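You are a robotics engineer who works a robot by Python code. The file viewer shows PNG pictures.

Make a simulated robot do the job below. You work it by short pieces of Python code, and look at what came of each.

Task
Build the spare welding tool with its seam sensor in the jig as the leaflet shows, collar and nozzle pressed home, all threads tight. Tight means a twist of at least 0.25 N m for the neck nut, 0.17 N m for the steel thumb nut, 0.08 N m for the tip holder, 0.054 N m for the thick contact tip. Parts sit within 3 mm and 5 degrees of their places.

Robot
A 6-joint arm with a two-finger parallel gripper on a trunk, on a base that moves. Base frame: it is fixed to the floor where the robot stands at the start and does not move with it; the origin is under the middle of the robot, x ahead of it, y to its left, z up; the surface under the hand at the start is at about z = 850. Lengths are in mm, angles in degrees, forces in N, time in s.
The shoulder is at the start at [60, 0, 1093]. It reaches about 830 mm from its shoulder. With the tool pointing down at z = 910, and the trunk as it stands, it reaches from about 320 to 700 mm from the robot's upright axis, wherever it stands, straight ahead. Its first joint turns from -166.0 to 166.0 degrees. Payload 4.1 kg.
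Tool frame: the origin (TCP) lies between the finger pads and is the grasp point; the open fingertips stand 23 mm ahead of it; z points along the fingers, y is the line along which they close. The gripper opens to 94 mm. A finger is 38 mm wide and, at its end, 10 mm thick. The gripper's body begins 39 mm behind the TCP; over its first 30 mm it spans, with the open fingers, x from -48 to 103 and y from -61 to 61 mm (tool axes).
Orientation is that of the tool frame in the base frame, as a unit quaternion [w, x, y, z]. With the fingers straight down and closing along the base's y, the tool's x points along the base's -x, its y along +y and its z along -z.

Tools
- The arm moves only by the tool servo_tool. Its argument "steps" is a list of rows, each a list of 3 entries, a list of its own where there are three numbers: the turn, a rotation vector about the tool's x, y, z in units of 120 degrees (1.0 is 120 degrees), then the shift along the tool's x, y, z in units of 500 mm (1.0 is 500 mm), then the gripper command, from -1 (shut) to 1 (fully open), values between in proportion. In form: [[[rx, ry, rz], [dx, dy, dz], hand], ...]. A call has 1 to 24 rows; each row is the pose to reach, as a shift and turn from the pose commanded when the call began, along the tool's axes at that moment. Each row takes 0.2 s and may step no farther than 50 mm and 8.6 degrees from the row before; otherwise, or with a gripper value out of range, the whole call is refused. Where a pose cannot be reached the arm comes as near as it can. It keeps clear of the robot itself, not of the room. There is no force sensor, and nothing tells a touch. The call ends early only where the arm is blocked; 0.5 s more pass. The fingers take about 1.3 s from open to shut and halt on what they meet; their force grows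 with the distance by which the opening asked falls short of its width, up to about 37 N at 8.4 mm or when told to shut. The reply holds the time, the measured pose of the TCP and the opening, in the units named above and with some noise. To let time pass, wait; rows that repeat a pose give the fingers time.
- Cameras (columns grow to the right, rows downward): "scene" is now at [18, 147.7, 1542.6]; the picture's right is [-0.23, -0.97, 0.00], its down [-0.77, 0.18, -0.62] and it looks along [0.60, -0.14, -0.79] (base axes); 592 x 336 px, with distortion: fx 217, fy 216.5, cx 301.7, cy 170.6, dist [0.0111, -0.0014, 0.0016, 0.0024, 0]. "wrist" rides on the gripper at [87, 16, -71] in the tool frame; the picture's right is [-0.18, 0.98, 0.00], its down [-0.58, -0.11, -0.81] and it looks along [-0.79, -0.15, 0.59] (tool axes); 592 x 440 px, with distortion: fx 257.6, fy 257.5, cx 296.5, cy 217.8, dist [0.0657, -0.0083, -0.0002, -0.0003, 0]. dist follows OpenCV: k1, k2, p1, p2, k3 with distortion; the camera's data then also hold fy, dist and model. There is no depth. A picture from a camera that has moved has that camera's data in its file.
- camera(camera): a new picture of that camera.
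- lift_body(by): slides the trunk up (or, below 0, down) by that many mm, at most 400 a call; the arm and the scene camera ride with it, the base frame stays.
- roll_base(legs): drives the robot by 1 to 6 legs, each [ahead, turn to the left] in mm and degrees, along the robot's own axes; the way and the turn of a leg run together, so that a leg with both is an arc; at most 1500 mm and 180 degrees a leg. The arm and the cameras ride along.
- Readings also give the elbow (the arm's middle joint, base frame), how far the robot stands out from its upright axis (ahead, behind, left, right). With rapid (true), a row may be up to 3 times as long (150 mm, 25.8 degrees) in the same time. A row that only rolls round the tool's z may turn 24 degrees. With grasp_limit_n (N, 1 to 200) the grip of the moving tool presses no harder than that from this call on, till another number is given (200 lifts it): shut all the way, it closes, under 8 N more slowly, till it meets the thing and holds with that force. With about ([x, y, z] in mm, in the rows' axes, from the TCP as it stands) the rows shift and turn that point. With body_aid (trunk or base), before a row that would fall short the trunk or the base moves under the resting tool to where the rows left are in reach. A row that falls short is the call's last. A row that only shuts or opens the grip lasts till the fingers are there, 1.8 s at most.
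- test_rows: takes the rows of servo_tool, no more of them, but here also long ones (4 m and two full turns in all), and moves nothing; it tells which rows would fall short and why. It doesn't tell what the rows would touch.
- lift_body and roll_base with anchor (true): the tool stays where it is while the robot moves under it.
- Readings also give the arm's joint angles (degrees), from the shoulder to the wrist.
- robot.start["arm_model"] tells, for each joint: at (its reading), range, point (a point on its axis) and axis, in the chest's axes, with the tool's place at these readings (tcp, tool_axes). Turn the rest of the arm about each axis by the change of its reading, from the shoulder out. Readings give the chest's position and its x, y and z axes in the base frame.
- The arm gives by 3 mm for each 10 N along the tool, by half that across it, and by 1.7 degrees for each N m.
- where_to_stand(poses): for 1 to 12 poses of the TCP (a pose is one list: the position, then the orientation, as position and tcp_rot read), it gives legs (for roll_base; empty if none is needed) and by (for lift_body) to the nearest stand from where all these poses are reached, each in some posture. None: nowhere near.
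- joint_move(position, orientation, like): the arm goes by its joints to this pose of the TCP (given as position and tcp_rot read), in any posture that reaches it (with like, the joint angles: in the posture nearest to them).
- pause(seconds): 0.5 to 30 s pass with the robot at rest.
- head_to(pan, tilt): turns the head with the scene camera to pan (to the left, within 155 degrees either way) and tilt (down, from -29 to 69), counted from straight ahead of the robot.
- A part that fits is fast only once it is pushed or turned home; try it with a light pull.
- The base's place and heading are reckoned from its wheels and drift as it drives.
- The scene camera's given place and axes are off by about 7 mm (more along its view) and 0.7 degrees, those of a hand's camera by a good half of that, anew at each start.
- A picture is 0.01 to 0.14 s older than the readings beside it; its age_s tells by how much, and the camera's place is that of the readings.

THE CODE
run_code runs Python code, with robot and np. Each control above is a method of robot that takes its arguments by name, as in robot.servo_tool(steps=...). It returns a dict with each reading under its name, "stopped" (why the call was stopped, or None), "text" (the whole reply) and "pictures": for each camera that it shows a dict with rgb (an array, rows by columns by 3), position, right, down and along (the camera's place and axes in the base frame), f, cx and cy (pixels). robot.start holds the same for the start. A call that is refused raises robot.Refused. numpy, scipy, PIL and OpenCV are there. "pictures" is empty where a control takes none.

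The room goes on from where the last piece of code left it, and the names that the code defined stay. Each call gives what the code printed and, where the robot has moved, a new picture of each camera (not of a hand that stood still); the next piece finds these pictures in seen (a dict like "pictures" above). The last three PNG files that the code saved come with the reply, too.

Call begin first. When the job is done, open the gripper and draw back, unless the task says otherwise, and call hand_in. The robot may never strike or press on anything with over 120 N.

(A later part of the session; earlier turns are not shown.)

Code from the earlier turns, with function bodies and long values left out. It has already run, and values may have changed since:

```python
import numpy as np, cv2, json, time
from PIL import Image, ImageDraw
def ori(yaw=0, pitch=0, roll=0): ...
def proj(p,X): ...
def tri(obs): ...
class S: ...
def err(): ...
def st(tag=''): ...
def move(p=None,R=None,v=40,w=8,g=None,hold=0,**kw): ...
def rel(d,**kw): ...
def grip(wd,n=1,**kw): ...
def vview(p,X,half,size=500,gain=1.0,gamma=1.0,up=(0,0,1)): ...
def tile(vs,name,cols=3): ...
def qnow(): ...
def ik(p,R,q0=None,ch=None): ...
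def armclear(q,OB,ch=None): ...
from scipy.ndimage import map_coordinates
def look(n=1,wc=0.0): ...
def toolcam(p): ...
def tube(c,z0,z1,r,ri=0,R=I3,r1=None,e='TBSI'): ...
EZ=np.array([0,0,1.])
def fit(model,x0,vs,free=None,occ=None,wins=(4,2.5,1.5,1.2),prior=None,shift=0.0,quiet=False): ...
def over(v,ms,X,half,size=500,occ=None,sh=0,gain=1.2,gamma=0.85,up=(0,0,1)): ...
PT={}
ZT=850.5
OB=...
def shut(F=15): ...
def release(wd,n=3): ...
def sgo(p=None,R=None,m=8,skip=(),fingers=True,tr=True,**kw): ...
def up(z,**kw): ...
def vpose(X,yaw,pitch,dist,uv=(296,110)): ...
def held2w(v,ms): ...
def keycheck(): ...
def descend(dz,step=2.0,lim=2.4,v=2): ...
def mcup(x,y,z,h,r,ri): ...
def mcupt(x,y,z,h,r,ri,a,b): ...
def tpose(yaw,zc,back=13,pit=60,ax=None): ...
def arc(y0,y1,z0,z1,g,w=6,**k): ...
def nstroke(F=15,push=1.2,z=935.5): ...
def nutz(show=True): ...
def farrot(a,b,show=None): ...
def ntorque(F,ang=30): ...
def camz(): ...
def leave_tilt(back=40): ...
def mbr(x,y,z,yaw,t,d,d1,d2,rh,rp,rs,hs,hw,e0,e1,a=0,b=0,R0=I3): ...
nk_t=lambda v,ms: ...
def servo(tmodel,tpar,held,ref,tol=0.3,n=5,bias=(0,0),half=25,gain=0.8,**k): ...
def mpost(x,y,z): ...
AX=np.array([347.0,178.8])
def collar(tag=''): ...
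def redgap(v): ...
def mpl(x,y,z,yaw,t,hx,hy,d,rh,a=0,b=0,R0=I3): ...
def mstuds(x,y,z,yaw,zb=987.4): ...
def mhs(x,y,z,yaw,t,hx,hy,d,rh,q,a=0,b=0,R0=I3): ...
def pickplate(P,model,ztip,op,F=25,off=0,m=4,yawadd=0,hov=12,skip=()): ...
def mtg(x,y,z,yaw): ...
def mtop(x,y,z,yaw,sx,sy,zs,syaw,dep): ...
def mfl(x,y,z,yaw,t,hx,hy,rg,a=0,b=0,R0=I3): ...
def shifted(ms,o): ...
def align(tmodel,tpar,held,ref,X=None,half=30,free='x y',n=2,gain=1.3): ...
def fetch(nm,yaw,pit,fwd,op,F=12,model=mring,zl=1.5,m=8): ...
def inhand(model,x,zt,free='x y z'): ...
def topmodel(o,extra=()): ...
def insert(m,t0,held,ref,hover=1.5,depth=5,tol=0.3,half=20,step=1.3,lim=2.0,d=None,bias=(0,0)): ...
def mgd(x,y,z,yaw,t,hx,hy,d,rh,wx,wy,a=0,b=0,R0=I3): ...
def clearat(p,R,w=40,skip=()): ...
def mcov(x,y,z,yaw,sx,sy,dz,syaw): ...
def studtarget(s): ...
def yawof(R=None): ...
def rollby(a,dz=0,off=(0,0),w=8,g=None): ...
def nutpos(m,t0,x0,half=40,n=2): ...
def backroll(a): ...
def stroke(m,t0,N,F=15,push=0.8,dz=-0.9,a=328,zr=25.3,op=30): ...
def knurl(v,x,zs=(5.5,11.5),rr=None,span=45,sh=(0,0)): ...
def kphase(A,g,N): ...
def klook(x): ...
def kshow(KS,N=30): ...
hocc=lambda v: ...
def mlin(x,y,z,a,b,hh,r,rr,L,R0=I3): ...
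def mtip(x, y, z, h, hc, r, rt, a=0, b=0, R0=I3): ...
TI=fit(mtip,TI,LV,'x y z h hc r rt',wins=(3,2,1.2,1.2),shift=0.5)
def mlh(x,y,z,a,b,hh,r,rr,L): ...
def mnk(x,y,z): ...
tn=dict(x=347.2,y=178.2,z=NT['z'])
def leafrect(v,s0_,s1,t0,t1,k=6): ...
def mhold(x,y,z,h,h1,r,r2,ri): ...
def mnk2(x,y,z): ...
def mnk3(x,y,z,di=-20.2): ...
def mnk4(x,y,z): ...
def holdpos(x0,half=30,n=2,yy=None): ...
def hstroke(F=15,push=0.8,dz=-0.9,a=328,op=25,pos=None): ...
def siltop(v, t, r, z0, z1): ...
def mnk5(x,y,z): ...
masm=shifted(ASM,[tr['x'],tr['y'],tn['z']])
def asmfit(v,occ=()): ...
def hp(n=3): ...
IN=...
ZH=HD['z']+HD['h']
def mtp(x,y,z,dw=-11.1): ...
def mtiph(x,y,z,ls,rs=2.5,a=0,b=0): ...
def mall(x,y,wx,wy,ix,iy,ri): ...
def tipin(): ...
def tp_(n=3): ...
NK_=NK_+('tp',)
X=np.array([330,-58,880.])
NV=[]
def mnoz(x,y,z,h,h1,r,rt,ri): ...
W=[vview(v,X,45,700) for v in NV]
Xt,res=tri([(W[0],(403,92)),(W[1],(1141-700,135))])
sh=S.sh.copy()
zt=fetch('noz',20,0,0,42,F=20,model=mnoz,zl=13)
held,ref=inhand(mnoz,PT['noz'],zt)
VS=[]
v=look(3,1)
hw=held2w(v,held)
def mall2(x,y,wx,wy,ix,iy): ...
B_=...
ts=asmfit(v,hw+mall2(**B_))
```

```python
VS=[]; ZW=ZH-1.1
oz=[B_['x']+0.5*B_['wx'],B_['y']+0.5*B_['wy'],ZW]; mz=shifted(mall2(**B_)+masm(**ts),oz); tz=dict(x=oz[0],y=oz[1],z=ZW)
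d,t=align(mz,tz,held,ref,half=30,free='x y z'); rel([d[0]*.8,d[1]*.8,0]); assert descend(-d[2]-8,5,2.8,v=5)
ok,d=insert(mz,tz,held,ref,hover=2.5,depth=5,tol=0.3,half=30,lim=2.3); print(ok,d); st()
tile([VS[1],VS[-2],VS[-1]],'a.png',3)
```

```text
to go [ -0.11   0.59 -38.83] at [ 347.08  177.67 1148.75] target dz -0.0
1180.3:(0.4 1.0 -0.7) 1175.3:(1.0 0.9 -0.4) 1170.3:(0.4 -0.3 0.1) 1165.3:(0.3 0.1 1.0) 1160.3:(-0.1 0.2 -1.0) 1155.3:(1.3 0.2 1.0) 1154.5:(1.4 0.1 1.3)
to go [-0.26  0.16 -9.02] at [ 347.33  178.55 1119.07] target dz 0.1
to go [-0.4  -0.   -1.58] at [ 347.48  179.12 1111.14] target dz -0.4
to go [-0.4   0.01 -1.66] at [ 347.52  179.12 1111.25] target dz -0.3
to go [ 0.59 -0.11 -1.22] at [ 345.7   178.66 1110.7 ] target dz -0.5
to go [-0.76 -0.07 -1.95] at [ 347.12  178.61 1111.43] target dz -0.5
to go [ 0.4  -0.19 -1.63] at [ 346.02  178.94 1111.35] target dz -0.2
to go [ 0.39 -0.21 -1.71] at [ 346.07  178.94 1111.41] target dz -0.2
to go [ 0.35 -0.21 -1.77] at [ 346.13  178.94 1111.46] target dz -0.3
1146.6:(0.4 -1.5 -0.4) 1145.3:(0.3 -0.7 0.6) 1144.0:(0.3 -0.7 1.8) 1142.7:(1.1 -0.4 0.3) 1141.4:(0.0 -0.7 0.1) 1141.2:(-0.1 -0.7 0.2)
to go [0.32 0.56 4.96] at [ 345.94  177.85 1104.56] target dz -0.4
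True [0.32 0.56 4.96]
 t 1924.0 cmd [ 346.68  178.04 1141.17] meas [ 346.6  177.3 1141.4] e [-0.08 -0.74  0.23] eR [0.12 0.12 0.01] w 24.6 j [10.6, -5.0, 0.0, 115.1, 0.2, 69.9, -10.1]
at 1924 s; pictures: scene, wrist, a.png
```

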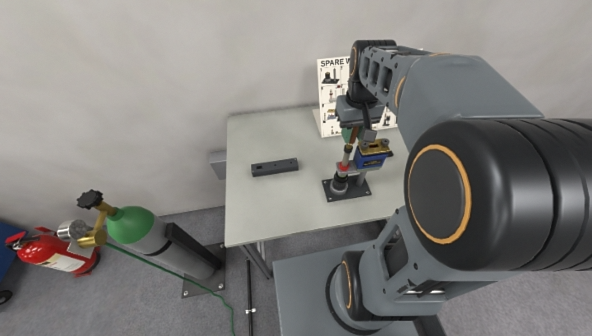

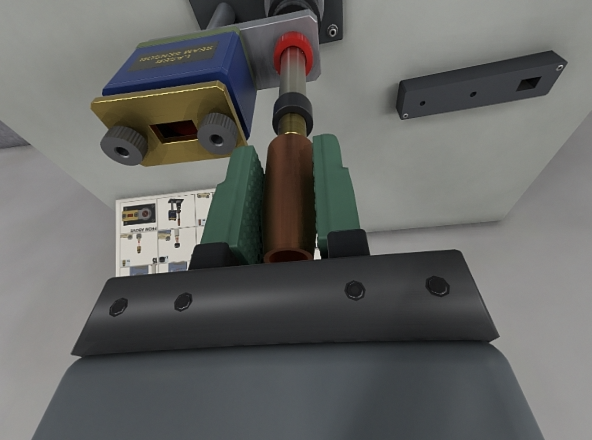

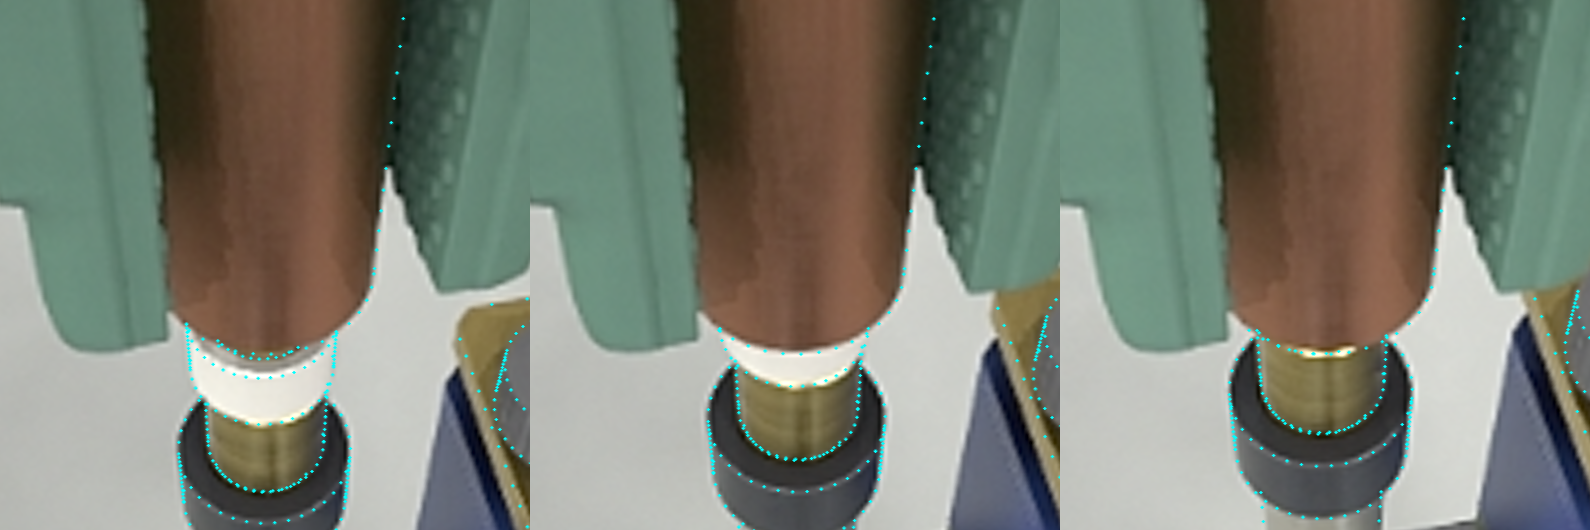

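```python
VS=[]; rel([0.2,0.2,0])
def nozin():
    v=look(3,0); tv=toolcam(v); h=fit(lambda dz:[dict(m,c=m['c']+[0,0,dz]) for m in held],dict(dz=0),[tv],'dz',wins=(4,2,1.2),quiet=True)
    hd=[dict(m,c=m['c']+[0,0,h['dz']]) for m in held]; print('slip %.2f'%h['dz'],'cmd %.1f'%S.p[2],end=' ')
    return align(mz,tz,hd,ref+[0,0,h['dz']],half=30,free='x y z')
ok=descend(17,2,2.3,v=2); d,t=nozin()
if ok: ok=descend(30.3-d[2]+1.0,1.0,2.3,v=1); d,t=nozin()
st(); tile(VS,'a.png',3)
```

```text
1139.2:(0.4 -1.7 1.0) 1137.2:(0.8 -0.7 -0.2) 1135.2:(-0.3 -0.7 0.4) 1133.2:(-1.1 -0.1 -0.4) 1131.2:(-1.1 0.5 0.7) 1129.2:(-0.8 -1.0 -0.7) 1127.2:(-1.2 0.2 0.3) 1125.2:(0.2 -0.9 0.3) 1124.2:(1.0 -0.0 0.1)
slip -0.06 cmd 1124.2 to go [ 0.09  0.27 22.28] at [ 347.47  179.19 1087.68] target dz 0.0
1123.2:(0.8 0.2 1.1) 1122.2:(-0.3 0.1 1.7) 1121.2:(-0.3 -0.0 2.2) 1120.2:(-0.9 0.1 1.4) 1119.2:(-0.3 -0.4 2.1) 1118.2:(-0.4 -0.3 2.6) HELD UP
slip -0.07 cmd 1118.2 to go [ 0.11  0.32 25.43] at [ 346.43  177.99 1084.34] target dz -0.2
 t 1931.5 cmd [ 346.88  178.24 1118.17] meas [ 346.5  177.9 1120.8] e [-0.38 -0.34  2.63] eR [0.13 0.01 0.01] w 24.6 j [10.6, -3.9, 0.0, 117.6, 0.2, 66.2, -10.0]
at 1931 s; pictures: scene, wrist, a.png
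```

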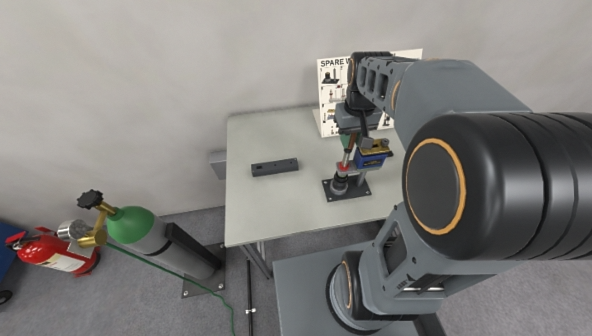

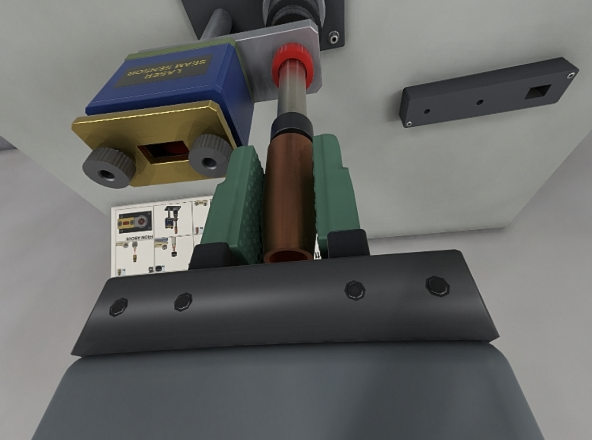

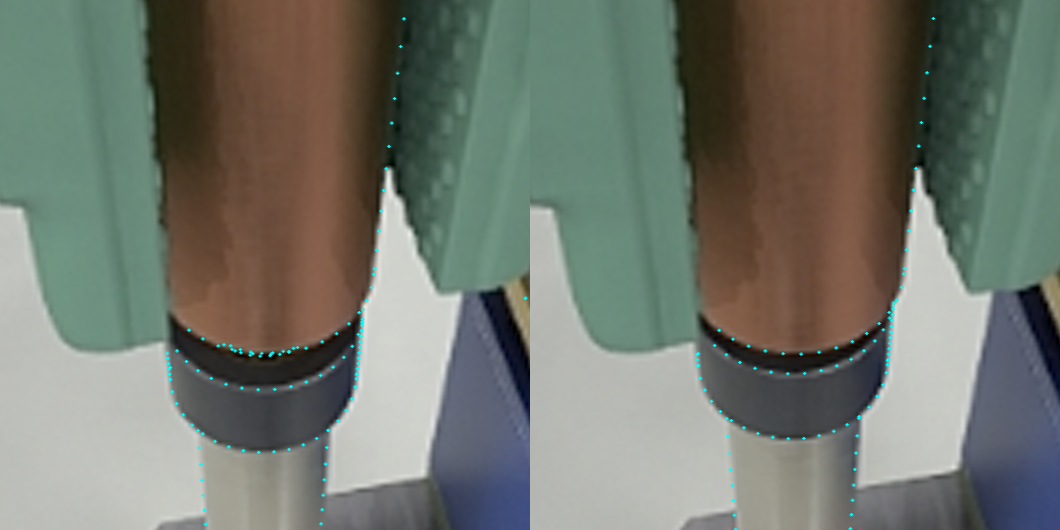

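```python
VS=[]; shut(200)
for i in range(12):
    rel([0,0,-1],v=1); e,er=err(); print('lag %.1f'%e[2],end=' '); d,t=nozin()
    if e[2]>6.5: break
st(); tile([VS[0],VS[len(VS)//2],VS[-1]],'a.png',3)
```

```text
lag 3.2 slip -0.07 cmd 1117.2 to go [ 0.02  0.36 25.54] at [ 346.8   177.58 1084.1 ] target dz -0.3
lag 4.0 slip -0.07 cmd 1116.2 to go [ 0.05  0.36 26.53] at [ 347.28  178.63 1082.99] target dz -0.4
lag 4.9 slip -0.07 cmd 1115.2 to go [ 0.02  0.37 26.59] at [ 347.29  178.63 1082.9 ] target dz -0.5
lag 3.6 slip -0.06 cmd 1114.2 to go [ 0.07  0.35 27.34] at [ 346.91  178.4  1081.56] target dz -1.1
lag 4.5 slip -0.07 cmd 1113.2 to go [ 0.06  0.35 27.35] at [ 346.91  178.41 1081.46] target dz -1.1
lag 3.8 slip -0.06 cmd 1112.2 to go [ 0.12  0.32 30.24] at [ 346.33  177.83 1079.43] target dz -0.3
lag 4.5 slip -0.07 cmd 1111.2 to go [ 0.15  0.29 30.43] at [ 346.32  177.86 1079.18] target dz -0.3
lag 5.3 slip -0.08 cmd 1110.2 to go [ 0.1   0.34 30.74] at [ 346.34  177.83 1078.96] target dz -0.2
lag 6.1 slip -0.07 cmd 1109.2 to go [ 0.05  0.35 30.83] at [ 346.52  178.11 1078.79] target dz -0.3
lag 7.1 slip -0.09 cmd 1108.2 to go [ 0.03  0.33 30.84] at [ 346.49  178.11 1078.82] target dz -0.3
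 t 1936.6 cmd [ 346.88  178.24 1108.17] meas [ 346.5  177.8 1115.3] e [-0.38 -0.44  7.13] eR [-0.08 -0.35  0.12] w 24.4 j [10.5, -3.6, 0.0, 118.3, 0.2, 65.0, -10.0]
at 1937 s; pictures: scene, wrist, a.png
```

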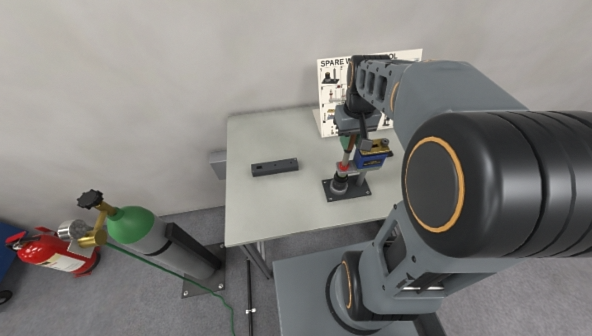

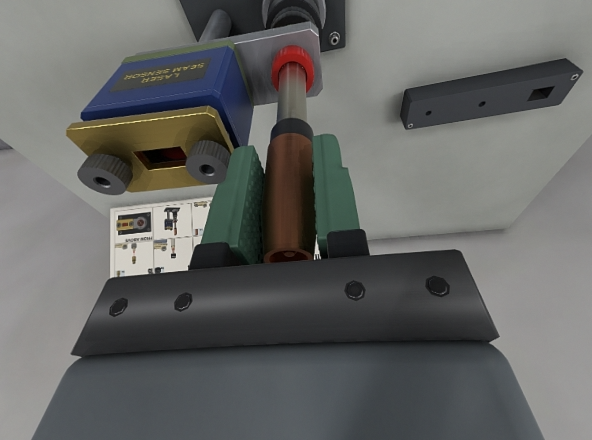

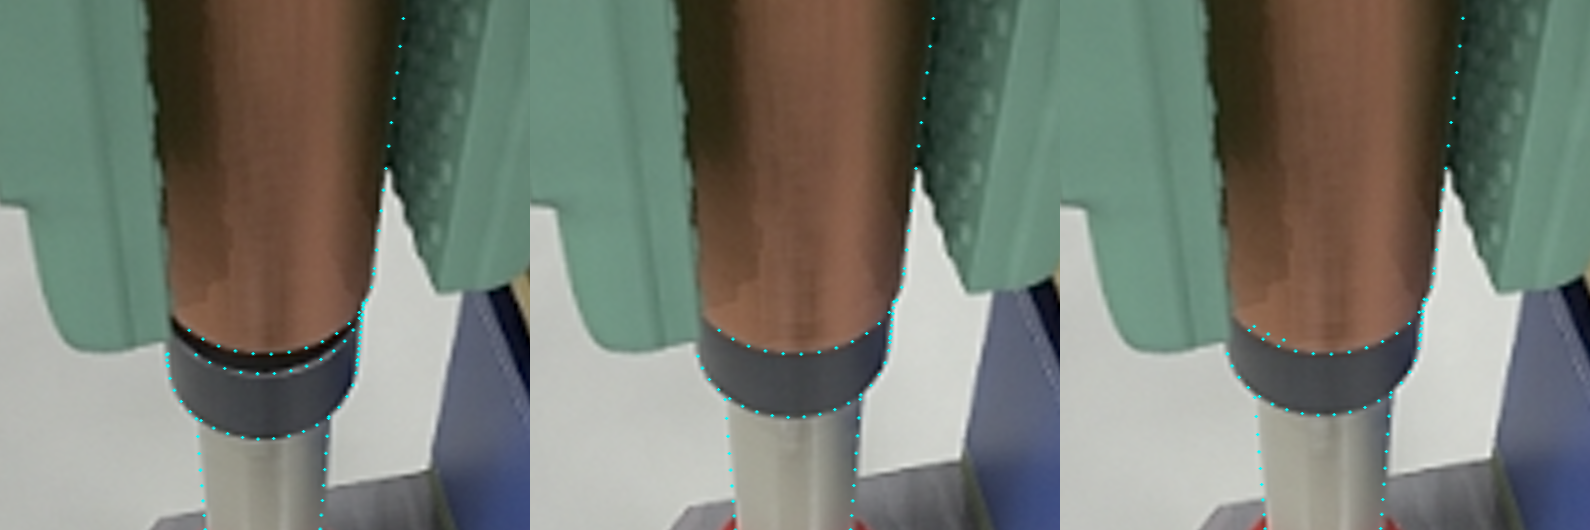

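```python
VS=[]
for i in range(3):
    rel([0,0,-1],v=1); e,er=err(); print('lag %.1f'%e[2],end=' '); d,t=nozin()
z=S.mp[2]; move([S.p[0],S.p[1],z-1.5],v=2); st(); nozin(); release(40,3); st()
rel([0,0,20],v=6); rel([0,0,55],v=15); st()
OB['noz']=np.array([[347,178.3,z,12.5] for z in np.arange(1085,1135,7)]); NK_=NK_+('noz',)
X=np.array([347,178.3,1100.]); p,R=vpose(X,-40,55,175,uv=(296,85)); print(p,clearat(p,R))
```

```text
lag 7.7 slip -0.52 cmd 1107.2 to go [ 0.02  0.26 30.72] at [ 346.83  178.61 1078.98] target dz -0.3
lag 7.5 slip -1.71 cmd 1106.2 to go [ 0.    0.22 30.62] at [ 347.06  178.77 1079.43] target dz 0.1
lag 7.3 slip -1.20 cmd 1105.2 to go [-0.17  0.28 32.21] at [ 346.99  178.28 1077.16] target dz -0.6
 t 1938.8 cmd [ 346.88  178.24 1111.  ] meas [ 347.1  178.3 1112.5] e [0.22 0.06 1.5 ] eR [ 0.03 -0.34  0.12] w 24.5 j [10.5, -3.5, 0.0, 118.6, 0.2, 64.6, -9.9]
slip -1.16 cmd 1111.0 to go [-0.25  0.28 32.34] at [ 347.65  179.05 1077.3 ] target dz -0.3
 t 1940.3 cmd [ 346.88  178.24 1111.  ] meas [ 346.5  178.4 1110.4] e [-0.38  0.16 -0.6 ] eR [0.12 0.23 0.12] w 40.4 j [10.5, -3.1, 0.0, 118.6, 0.2, 64.8, -9.9]
 t 1942.6 cmd [ 346.88  178.24 1186.  ] meas [ 346.3  178.8 1187.6] e [-0.58  0.56  1.6 ] eR [0.12 0.12 0.12] w 40.4 j [10.5, -6.3, 0.0, 108.7, 0.2, 77.7, -9.8]
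[ 296.51  218.23 1158.58] (0.0, (93, 'noz', 'body'), array([-26., -27., 144., -63.,  61., 104.]))
at 1943 s; pictures: scene, wrist
```

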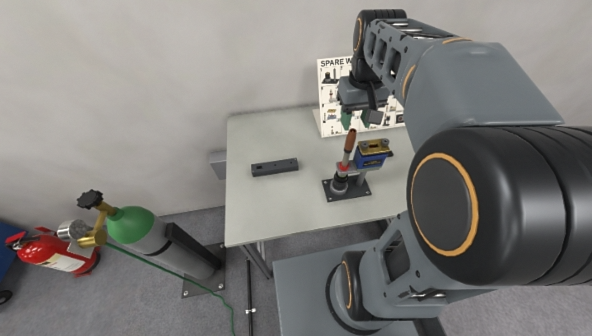

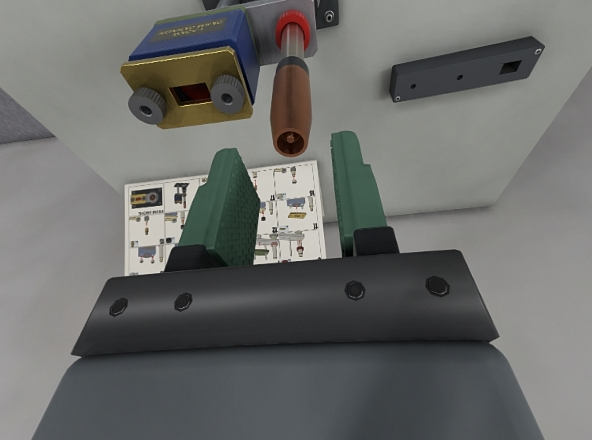

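```python
sgo([335,195,1200],ori(-40,20)); sgo(p,R); v1=look(4,1)
NZ=fit(mnoz,dict(PT['noz'],x=347,y=178.3,z=1079.5),[v1],'x y z',wins=(3,2,1.2),prior=dict(x=(347,.5),y=(178.3,.5)))
I2=fit(mcup,dict(IN,x=347,y=178.3),[v1],'x y z',occ=mnoz(**NZ),wins=(3,2,1.2),prior=dict(x=(347,.5),y=(178.3,.5))); print('ins top',I2['z']+I2['h'])
tile([vview(v1,[347,178.3,1100],55,700,1.3,.8),vview(v1,[347,178.3,1078],22,700,1.4,.75)],'a.png')
print(clearat(*tpose(-85,1002,back=9.5)))
```

```text
{'x': 347.13, 'y': 178.19, 'z': 1078.94} n [103] mad 0.07
{'x': 347.17, 'y': 178.5, 'z': 1065.22} n [50] mad 0.1
ins top 1078.9193170875292
(0.0, (7, 'noz', 'body'), array([-17.,  17., 128., -58.,  75., 146.]))
at 1946 s; pictures: scene, wrist, a.png
```

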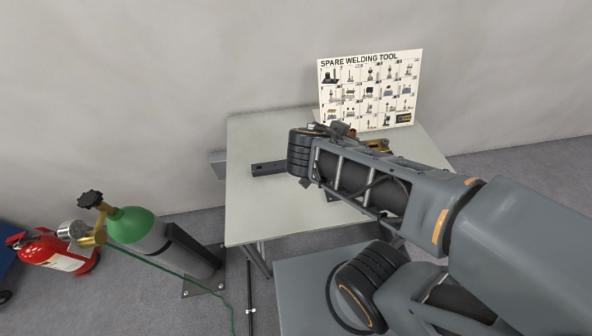

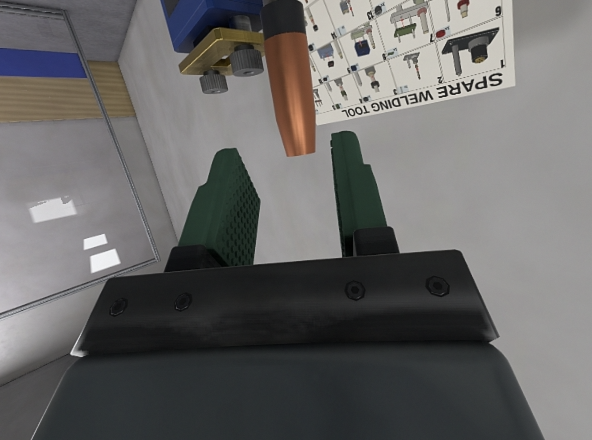

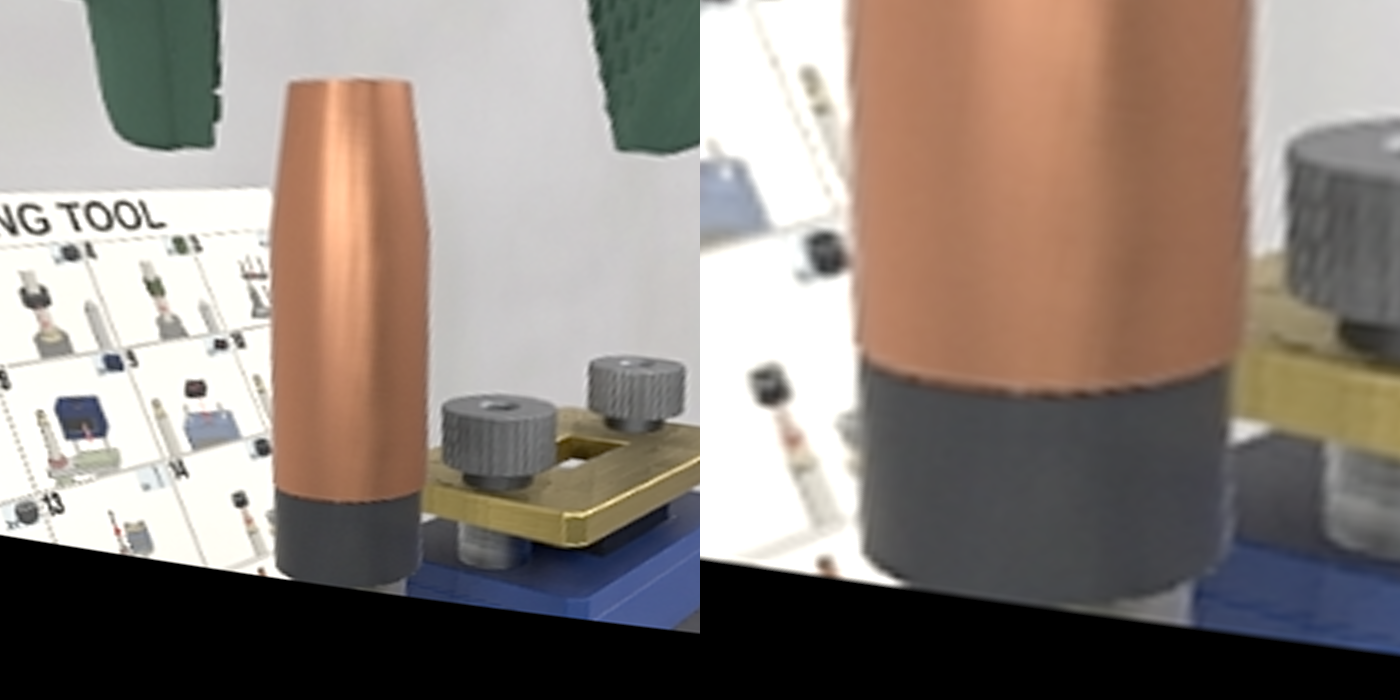

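```python
p1,R1=tpose(-85,1002,back=70); p2,R2=tpose(-85,1002,back=27); print(p1,clearat(p1,R1),clearat(p2,R2))
sgo([320,250,1190],ori(-55,50)); sgo([p1[0],p1[1]+10,1150],R1); sgo(p1,R1); vA=look(4,1); sgo(p2,R2,v=10); vB=look(4,1)
print(redgap(vA),redgap(vB),redgap(look(3,1)))
tile([vview(vB,[347,178.3,990],28,700,1.5,.75),vview(vA,[347,178.3,975],50,700,1.5,.75)],'a.png')
```

```text
[ 340.9   248.53 1029.95] (0.0, (68, 'noz', 'body'), array([-26.,  20., 123., -51.,  81., 147.])) (0.0, (25, 'noz', 'body'), array([-20.,  18., 126., -56.,  77., 146.]))
Traceback (most recent call last):
  File "code192", line 2, in <module>
    sgo([320,250,1190],ori(-55,50)); sgo([p1[0],p1[1]+10,1150],R1); sgo(p1,R1); vA=look(4,1); sgo(p2,R2,v=10); vB=look(4,1)
                                                                                              ~~~^^^^^^^^^^^^
RuntimeError: path not clear (-9, 'neck', 'finger') to [ 344.65  205.7  1029.95]
at 1949 s; pictures: scene, wrist
```

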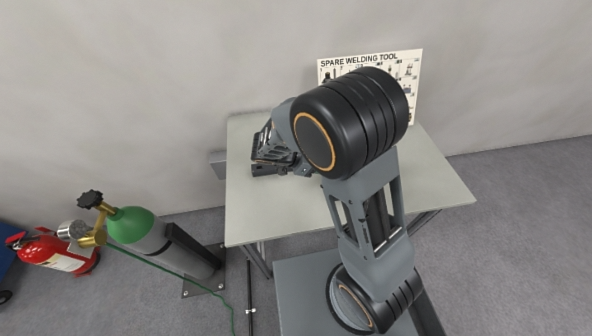

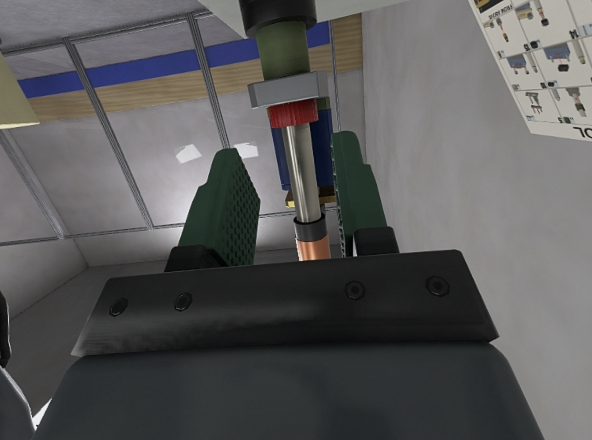

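```python
sgo(p2,R2,v=10,skip=('neck',)); vB=look(4,1)
print(redgap(vA),redgap(vB),redgap(look(3,1)))
tile([vview(vB,[347,178.3,990],28,700,1.5,.75),vview(vA,[347,178.3,975],50,700,1.5,.75)],'a.png')
```

```text
23.899999999987358 23.499999999987722 23.499999999987722
at 1951 s; pictures: scene, wrist, a.png
```

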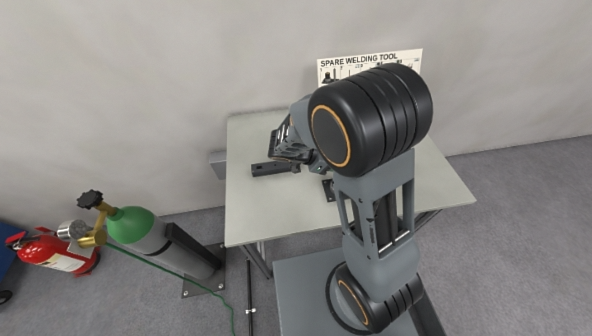

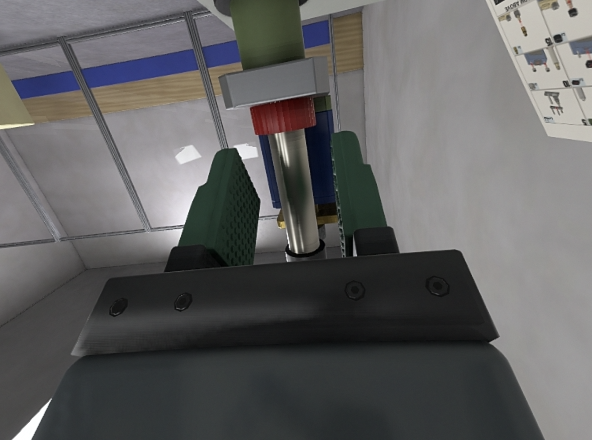

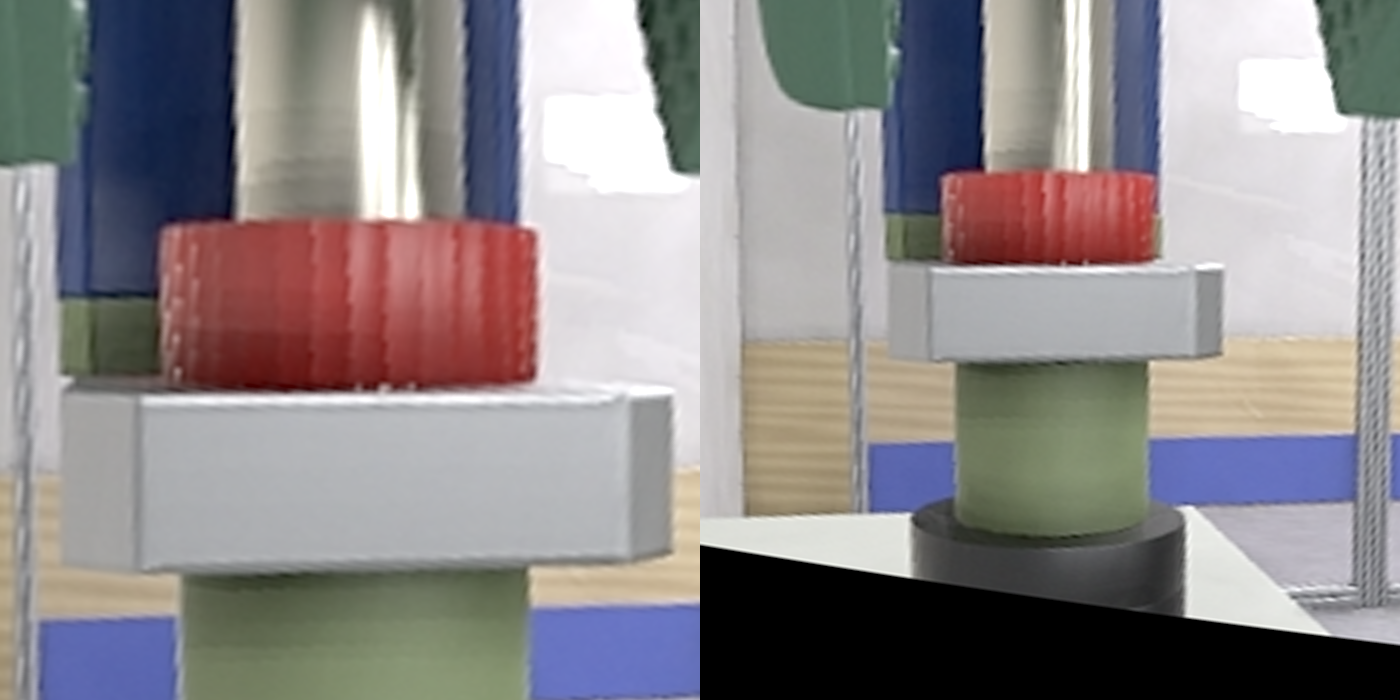

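```python
import glob,re
fs=sorted(glob.glob('pics/*_wrist.json'),key=lambda f:int(re.findall(r'(\d+)_',f)[0])); j=json.load(open(fs[-1])); print(j.keys())
c0=vB['position']; print(c0); L=[]
for f in fs:
    j=json.load(open(f)); pos=np.array(j['position']); al=np.array(j['along'])
    if np.linalg.norm(pos-c0)<45 and al@vB['along']>0.97: L.append((int(re.findall(r'(\d+)_',f)[0]),f,j))
def loadv(f):
    j=json.load(open(f)); v={k:(np.array(x) if isinstance(x,list) else x) for k,x in j.items()}; v['rgb']=np.asarray(Image.open(f.replace('.json','.png')).convert('RGB'),np.float32); return v
for n,f,j in L:
    v=loadv(f); print(n,np.round(j['position'],1),'%.2f'%redgap(v),end=' | ')
```

```text
dict_keys(['position', 'right', 'down', 'along', 'f', 'cx', 'cy', 'fy', 'dist', 'model', 'age_s'])
[354.84 311.79 991.11]
657 [ 342.3  298.2 1010.3] 28.35 | 659 [ 343.6  300.8 1021.4] 30.45 | 660 [ 343.6  300.8 1021.4] 30.45 | 992 [ 342.   300.2 1022.2] 29.30 | 1170 [ 340.7  301.7 1021.6] 29.05 | 1176 [340.5 301.1 978.2] 22.80 | 1179 [340.6 301.2 978. ] 23.70 | 1180 [340.6 301.2 978. ] 23.70 | 1183 [352.5 294.6 993.2] 23.80 | 1184 [352.5 294.6 993.2] 23.80 | 1186 [354.6 296.8 989.1] 24.25 | 1187 [354.6 296.8 989.1] 24.25 | 1188 [354.6 296.8 989.1] 24.25 | 1191 [355.8 295.1 988.7] 24.05 | 1193 [353.9 295.4 987.2] 24.25 | 1195 [353.9 295.1 987.1] 24.75 | 1197 [354.5 295.8 985. ] 24.80 | 1199 [354.1 295.5 986.8] 24.70 | 1201 [354.9 295.4 986.2] 24.65 | 1203 [354.3 295.8 990.8] 25.00 | 1204 [354.3 295.8 990.8] 25.00 | 1207 [353.4 295.9 977.2] 24.75 | 1211 [354.  296.6 980.4] 28.95 | 1213 [354.  296.  981.7] 30.00 | 1218 [353.  296.5 990.9] 24.15 | 1219 [353.  296.5 990.9] 24.15 | 1223 [354.3 295.2 988.9] 24.10 | 1225 [354.5 295.5 987. ] 24.15 | 1227 [353.2 294.9 987.3] 24.80 | 1229 [353.1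 295.3 987. ] 24.85 | 1231 [354.  294.3 986.5] 24.55 | 1233 [354.9 296.1 985.4] 24.95 | 1235 [353.9 296.1 990.6] 25.10 | 1237 [354.  296.2 990.5] 25.05 | 1238 [354.  296.2 990.5] 25.05 | 3273 [347.5 353.6 989.5] 23.85 | 3274 [347.5 353.6 989.5] 23.85 | 3275 [347.5 353.6 989.5] 23.85 | 3276 [347.5 353.6 989.5] 23.85 | 3277 [347.5 353.6 989.5] 23.85 | 3279 [352.  312.3 989.7] 24.30 | 3280 [352.  312.3 989.7] 24.30 | 3281 [352.  312.3 989.7] 24.30 | 3282 [352.  312.3 989.7] 24.30 | 3283 [352.  312.3 989.7] 24.30 | 3284 [352.  312.3 989.7] 24.30 | 3285 [352.  312.3 989.7] 24.30 | 3286 [352.  312.3 989.7] 24.30 |
at 1951 s; pictures: none, as the robot has not moved
```

```python
W=[]
for n in (1184,1187,1204,1218,1237,3281):
    v=loadv('pics/%d_wrist.json'%n); w=vview(v,[347,178.3,989],26,520,1.5,.75); im=np.ascontiguousarray(np.clip(w['rgb'],0,255).astype(np.uint8)); cv2.putText(im,str(n),(10,30),0,1,(255,255,0),2); W.append(dict(rgb=im))
tile(W,'a.png',3)
```

```text
at 1951 s; pictures: a.png
```

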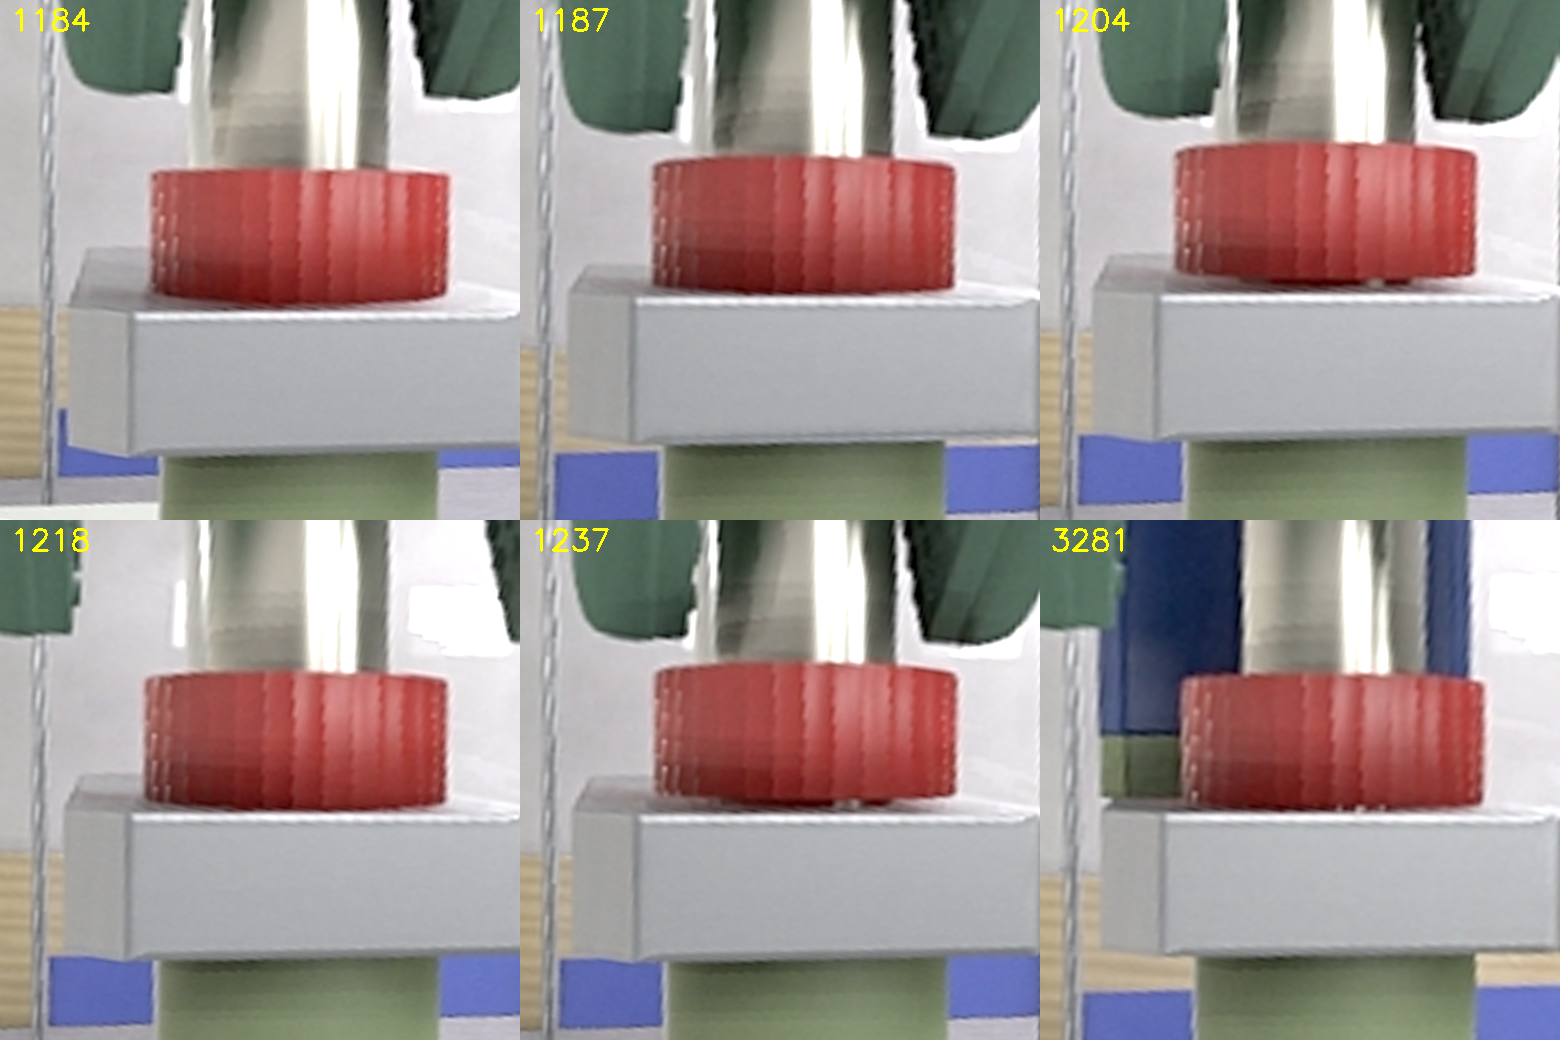

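```python
pa,Ra=tpose(-85,1004,back=28,pit=65); pb,Rb=tpose(-85,1004,back=12.5,pit=65); pc,Rc=tpose(-85,993,back=12.5,pit=65)
print(clearat(pa,Ra),clearat(pb,Rb),clearat(pc,Rc)); print(armclear(ik(pc,Rc,qnow())[0],OB))
sgo(pa,Ra,v=10,skip=('neck',)); grip(27); sgo(pb,Rb,v=5,skip=('neck',)); v=look(3,1)
S.ct=999.5; VS=[]; r=collar('now'); print(r,v['tp'],S.p); tile(VS,'a.png')
```

```text
(0.0, (31, 'noz', 'body'), array([-21.,  20., 126., -58.,  81., 149.])) (0.0, (16, 'noz', 'body'), array([-19.,  20., 127., -60.,  79., 148.])) (0.0, (16, 'ins', 'body'), array([-19.,  21., 127., -60.,  78., 150.]))
{'post': (127, 'body'), 'sock': (79, 'body'), 'leaf': (245, 'body'), 'wall': (427, 'body'), 'neck': (19, 'body'), 'rack': (100, 'cam'), 'st1': (71, 'body'), 'st2': (131, 'body'), 'br': (48, 'body'), 'gp': (94, 'body'), 'hs': (70, 'body'), 'cov': (65, 'body'), 'n1': (121, 'body'), 'n2': (60, 'body'), 'head': (25, 'body'), 'ins': (16, 'body'), 'hold': (21, 'body'), 'wh': (28, 'body'), 'tp': (40, 'body'), 'noz': (16, 'body')}
now collar top 999.29 dz 0.1 corner 1003.2 cmd corner 1003.7 [ 0.37 -0.56 -1.01]
{'x': 347.40066136826914, 'y': 178.46028877450783, 'zt': 999.2884134872968, 'zb': 987.5, 'dz': 0.12439410069154194} [ 345.92  191.24 1030.26] [ 346.03  191.06 1030.61]
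at 1953 s; pictures: scene, wrist, a.png
```

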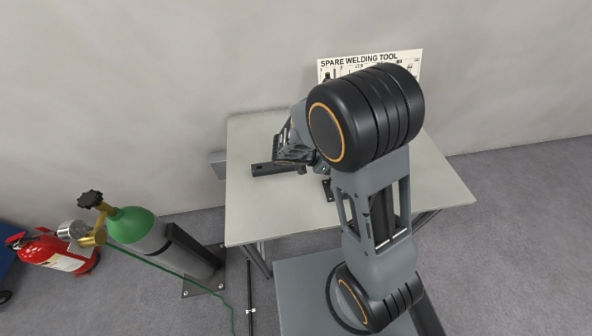

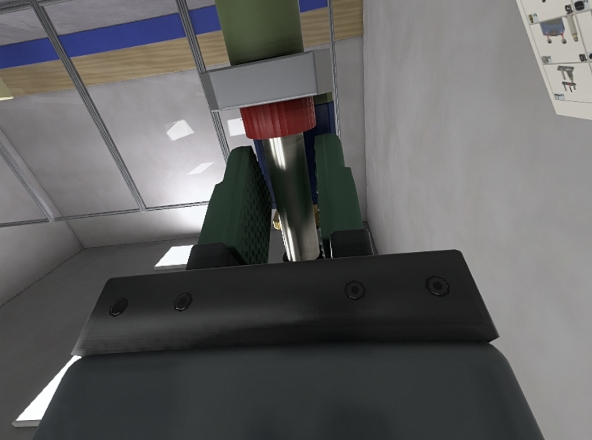

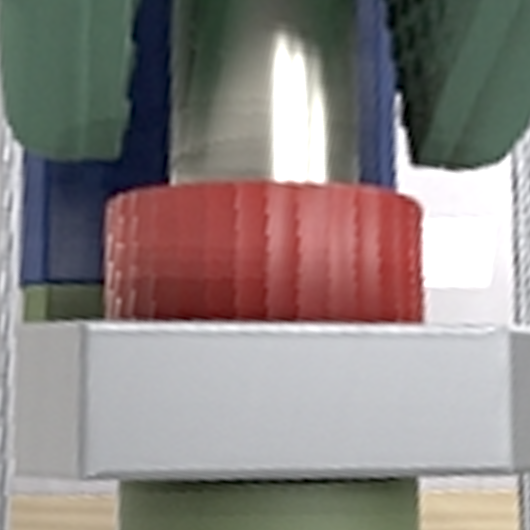

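```python
VS=[]; rel([0.3,0,0]); release(21,2); vb4=look(4,1); g0=redgap(vb4); collar('before'); z0=S.p[2]
for i in range(8):
    rel([0,0,-1.2],v=1.2); collar('press'); 
    if err()[0][2]>4.3: break
move([S.p[0],S.p[1],z0],v=2); vaf=look(4,1); collar('after'); print(g0,redgap(vaf))
tile([VS[0],VS[-2],VS[-1]],'a.png',3)
```

```text
before collar top 999.31 dz 0.1 corner 1003.2 cmd corner 1003.7 [ 0.27 -0.26 -0.91]
press collar top 999.44 dz 0.7 corner 1002.8 cmd corner 1002.5 [-0.73  1.04 -0.21]
press collar top 1000.02 dz 0.4 corner 1002.0 cmd corner 1001.3 [-0.63  1.04  0.29]
press collar top 999.56 dz 0.0 corner 1000.0 cmd corner 1000.1 [-1.03  1.54  0.29]
press collar top 999.45 dz 0.5 corner 999.9 cmd corner 998.9 [-1.13  1.54  0.99]
press collar top 999.42 dz 0.7 corner 1000.1 cmd corner 997.7 [0.27 0.84 2.69]
press collar top 999.42 dz 0.7 corner 999.9 cmd corner 996.5 [0.27 0.74 3.69]
press collar top 999.37 dz 0.3 corner 999.5 cmd corner 995.3 [0.07 0.64 4.79]
after collar top 999.41 dz -0.1 corner 1003.9 cmd corner 1003.7 [ 0.27  0.24 -0.01]
23.899999999987358 23.949999999987313
at 1959 s; pictures: scene, wrist, a.png
```

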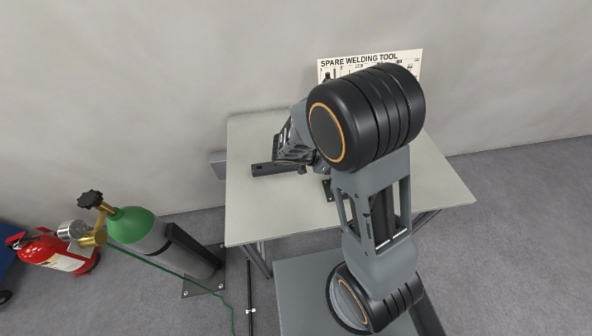

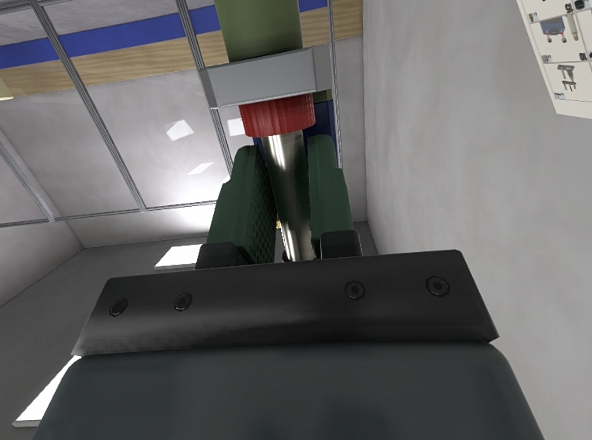

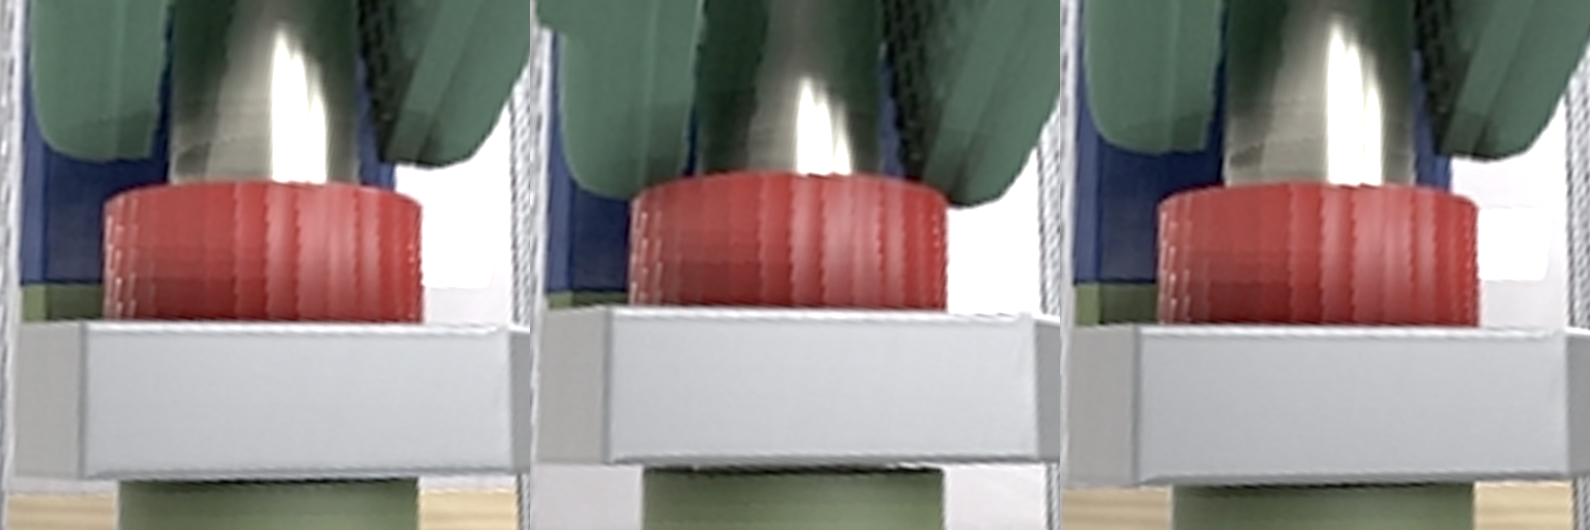

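```python
def redabs(v):
    o=v['position']; u=np.r_[(o[:2]-AX)/np.linalg.norm(o[:2]-AX),0]; t=np.cross(EZ,u); zs=np.arange(980,1006,0.05); out=[]
    for a in np.radians(np.arange(-20,21,4)):
        P=np.r_[AX,0]+14.9*(u*np.cos(a)+t*np.sin(a))+zs[:,None]*EZ; uv=proj(v,P); out.append(map_coordinates(v['rgb'][...,1],[uv[:,1],uv[:,0]],order=3))
    g=np.mean(out,0); g=g[10:]-g[:-10]; z=zs[5:-5]; top=z[(z>994)][g[z>994].argmax()]
    return top,top-redgap(v)
fs=sorted(glob.glob('pics/*_wrist.json'),key=lambda f:int(re.findall(r'(\d+)_',f)[0])); Rr={}; last=None
for f in fs:
    n=int(re.findall(r'(\d+)_',f)[0])
    if not (1183<=n<=1238 or n>=3279): continue
    j=json.load(open(f)); pos=np.array(j['position'])
    if np.linalg.norm(pos-c0)>35 or (last is not None and np.allclose(pos,last)) or n in (1207,1211,1213): continue
    last=pos; a,b=redabs(loadv(f)); k='new' if n>3000 else 'latched' if (1195<=n<=1204 or n>=1227) else 'loose'; Rr.setdefault(k,[]).append((a,b))
for k,x in Rr.items(): x=np.array(x); print(k,len(x),'collar top, bracket bottom',x.mean(0),'+-',x.std(0)/np.sqrt(len(x)))
```

```text
loose 7 collar top, bracket bottom [998.41 974.31] +- [0.19 0.16]
latched 11 collar top, bracket bottom [999.24 974.4 ] +- [0.14 0.15]
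new 11 collar top, bracket bottom [999.7  975.42] +- [0.2 0.2]
at 1959 s; pictures: none, as the robot has not moved
```

```python
release(34,2); sgo(pa,Ra,v=5,skip=('neck',)); sgo(p1,R1,v=10,skip=('neck',)); grip(94)
p3,R3=vpose(np.array([350,150,1010.]),-70,40,300,uv=(296,110)); print(p3,clearat(p3,R3))
sgo([p1[0],p1[1]+20,1120],R1); sgo(p3,R3); vF=look(4,1)
tile([vview(vF,[350,150,1000],165,1000,1.3,.8)],'a.png'); st()
```

```text
[ 303.59  313.05 1112.43] (0.0, (123, 'noz', 'body'), array([-34.,  -1., 124., -38.,  77., 126.]))
 t 1967.1 cmd [ 303.46  312.99 1112.17] meas [ 303.1  312.8 1111.4] e [-0.36 -0.19 -0.77] eR [ 0.02 -0.09  0.12] w 94.0 j [-34.3, -1.0, 0.0, 123.6, -38.3, 76.9, 126.1]
at 1967 s; pictures: scene, wrist, a.png
```

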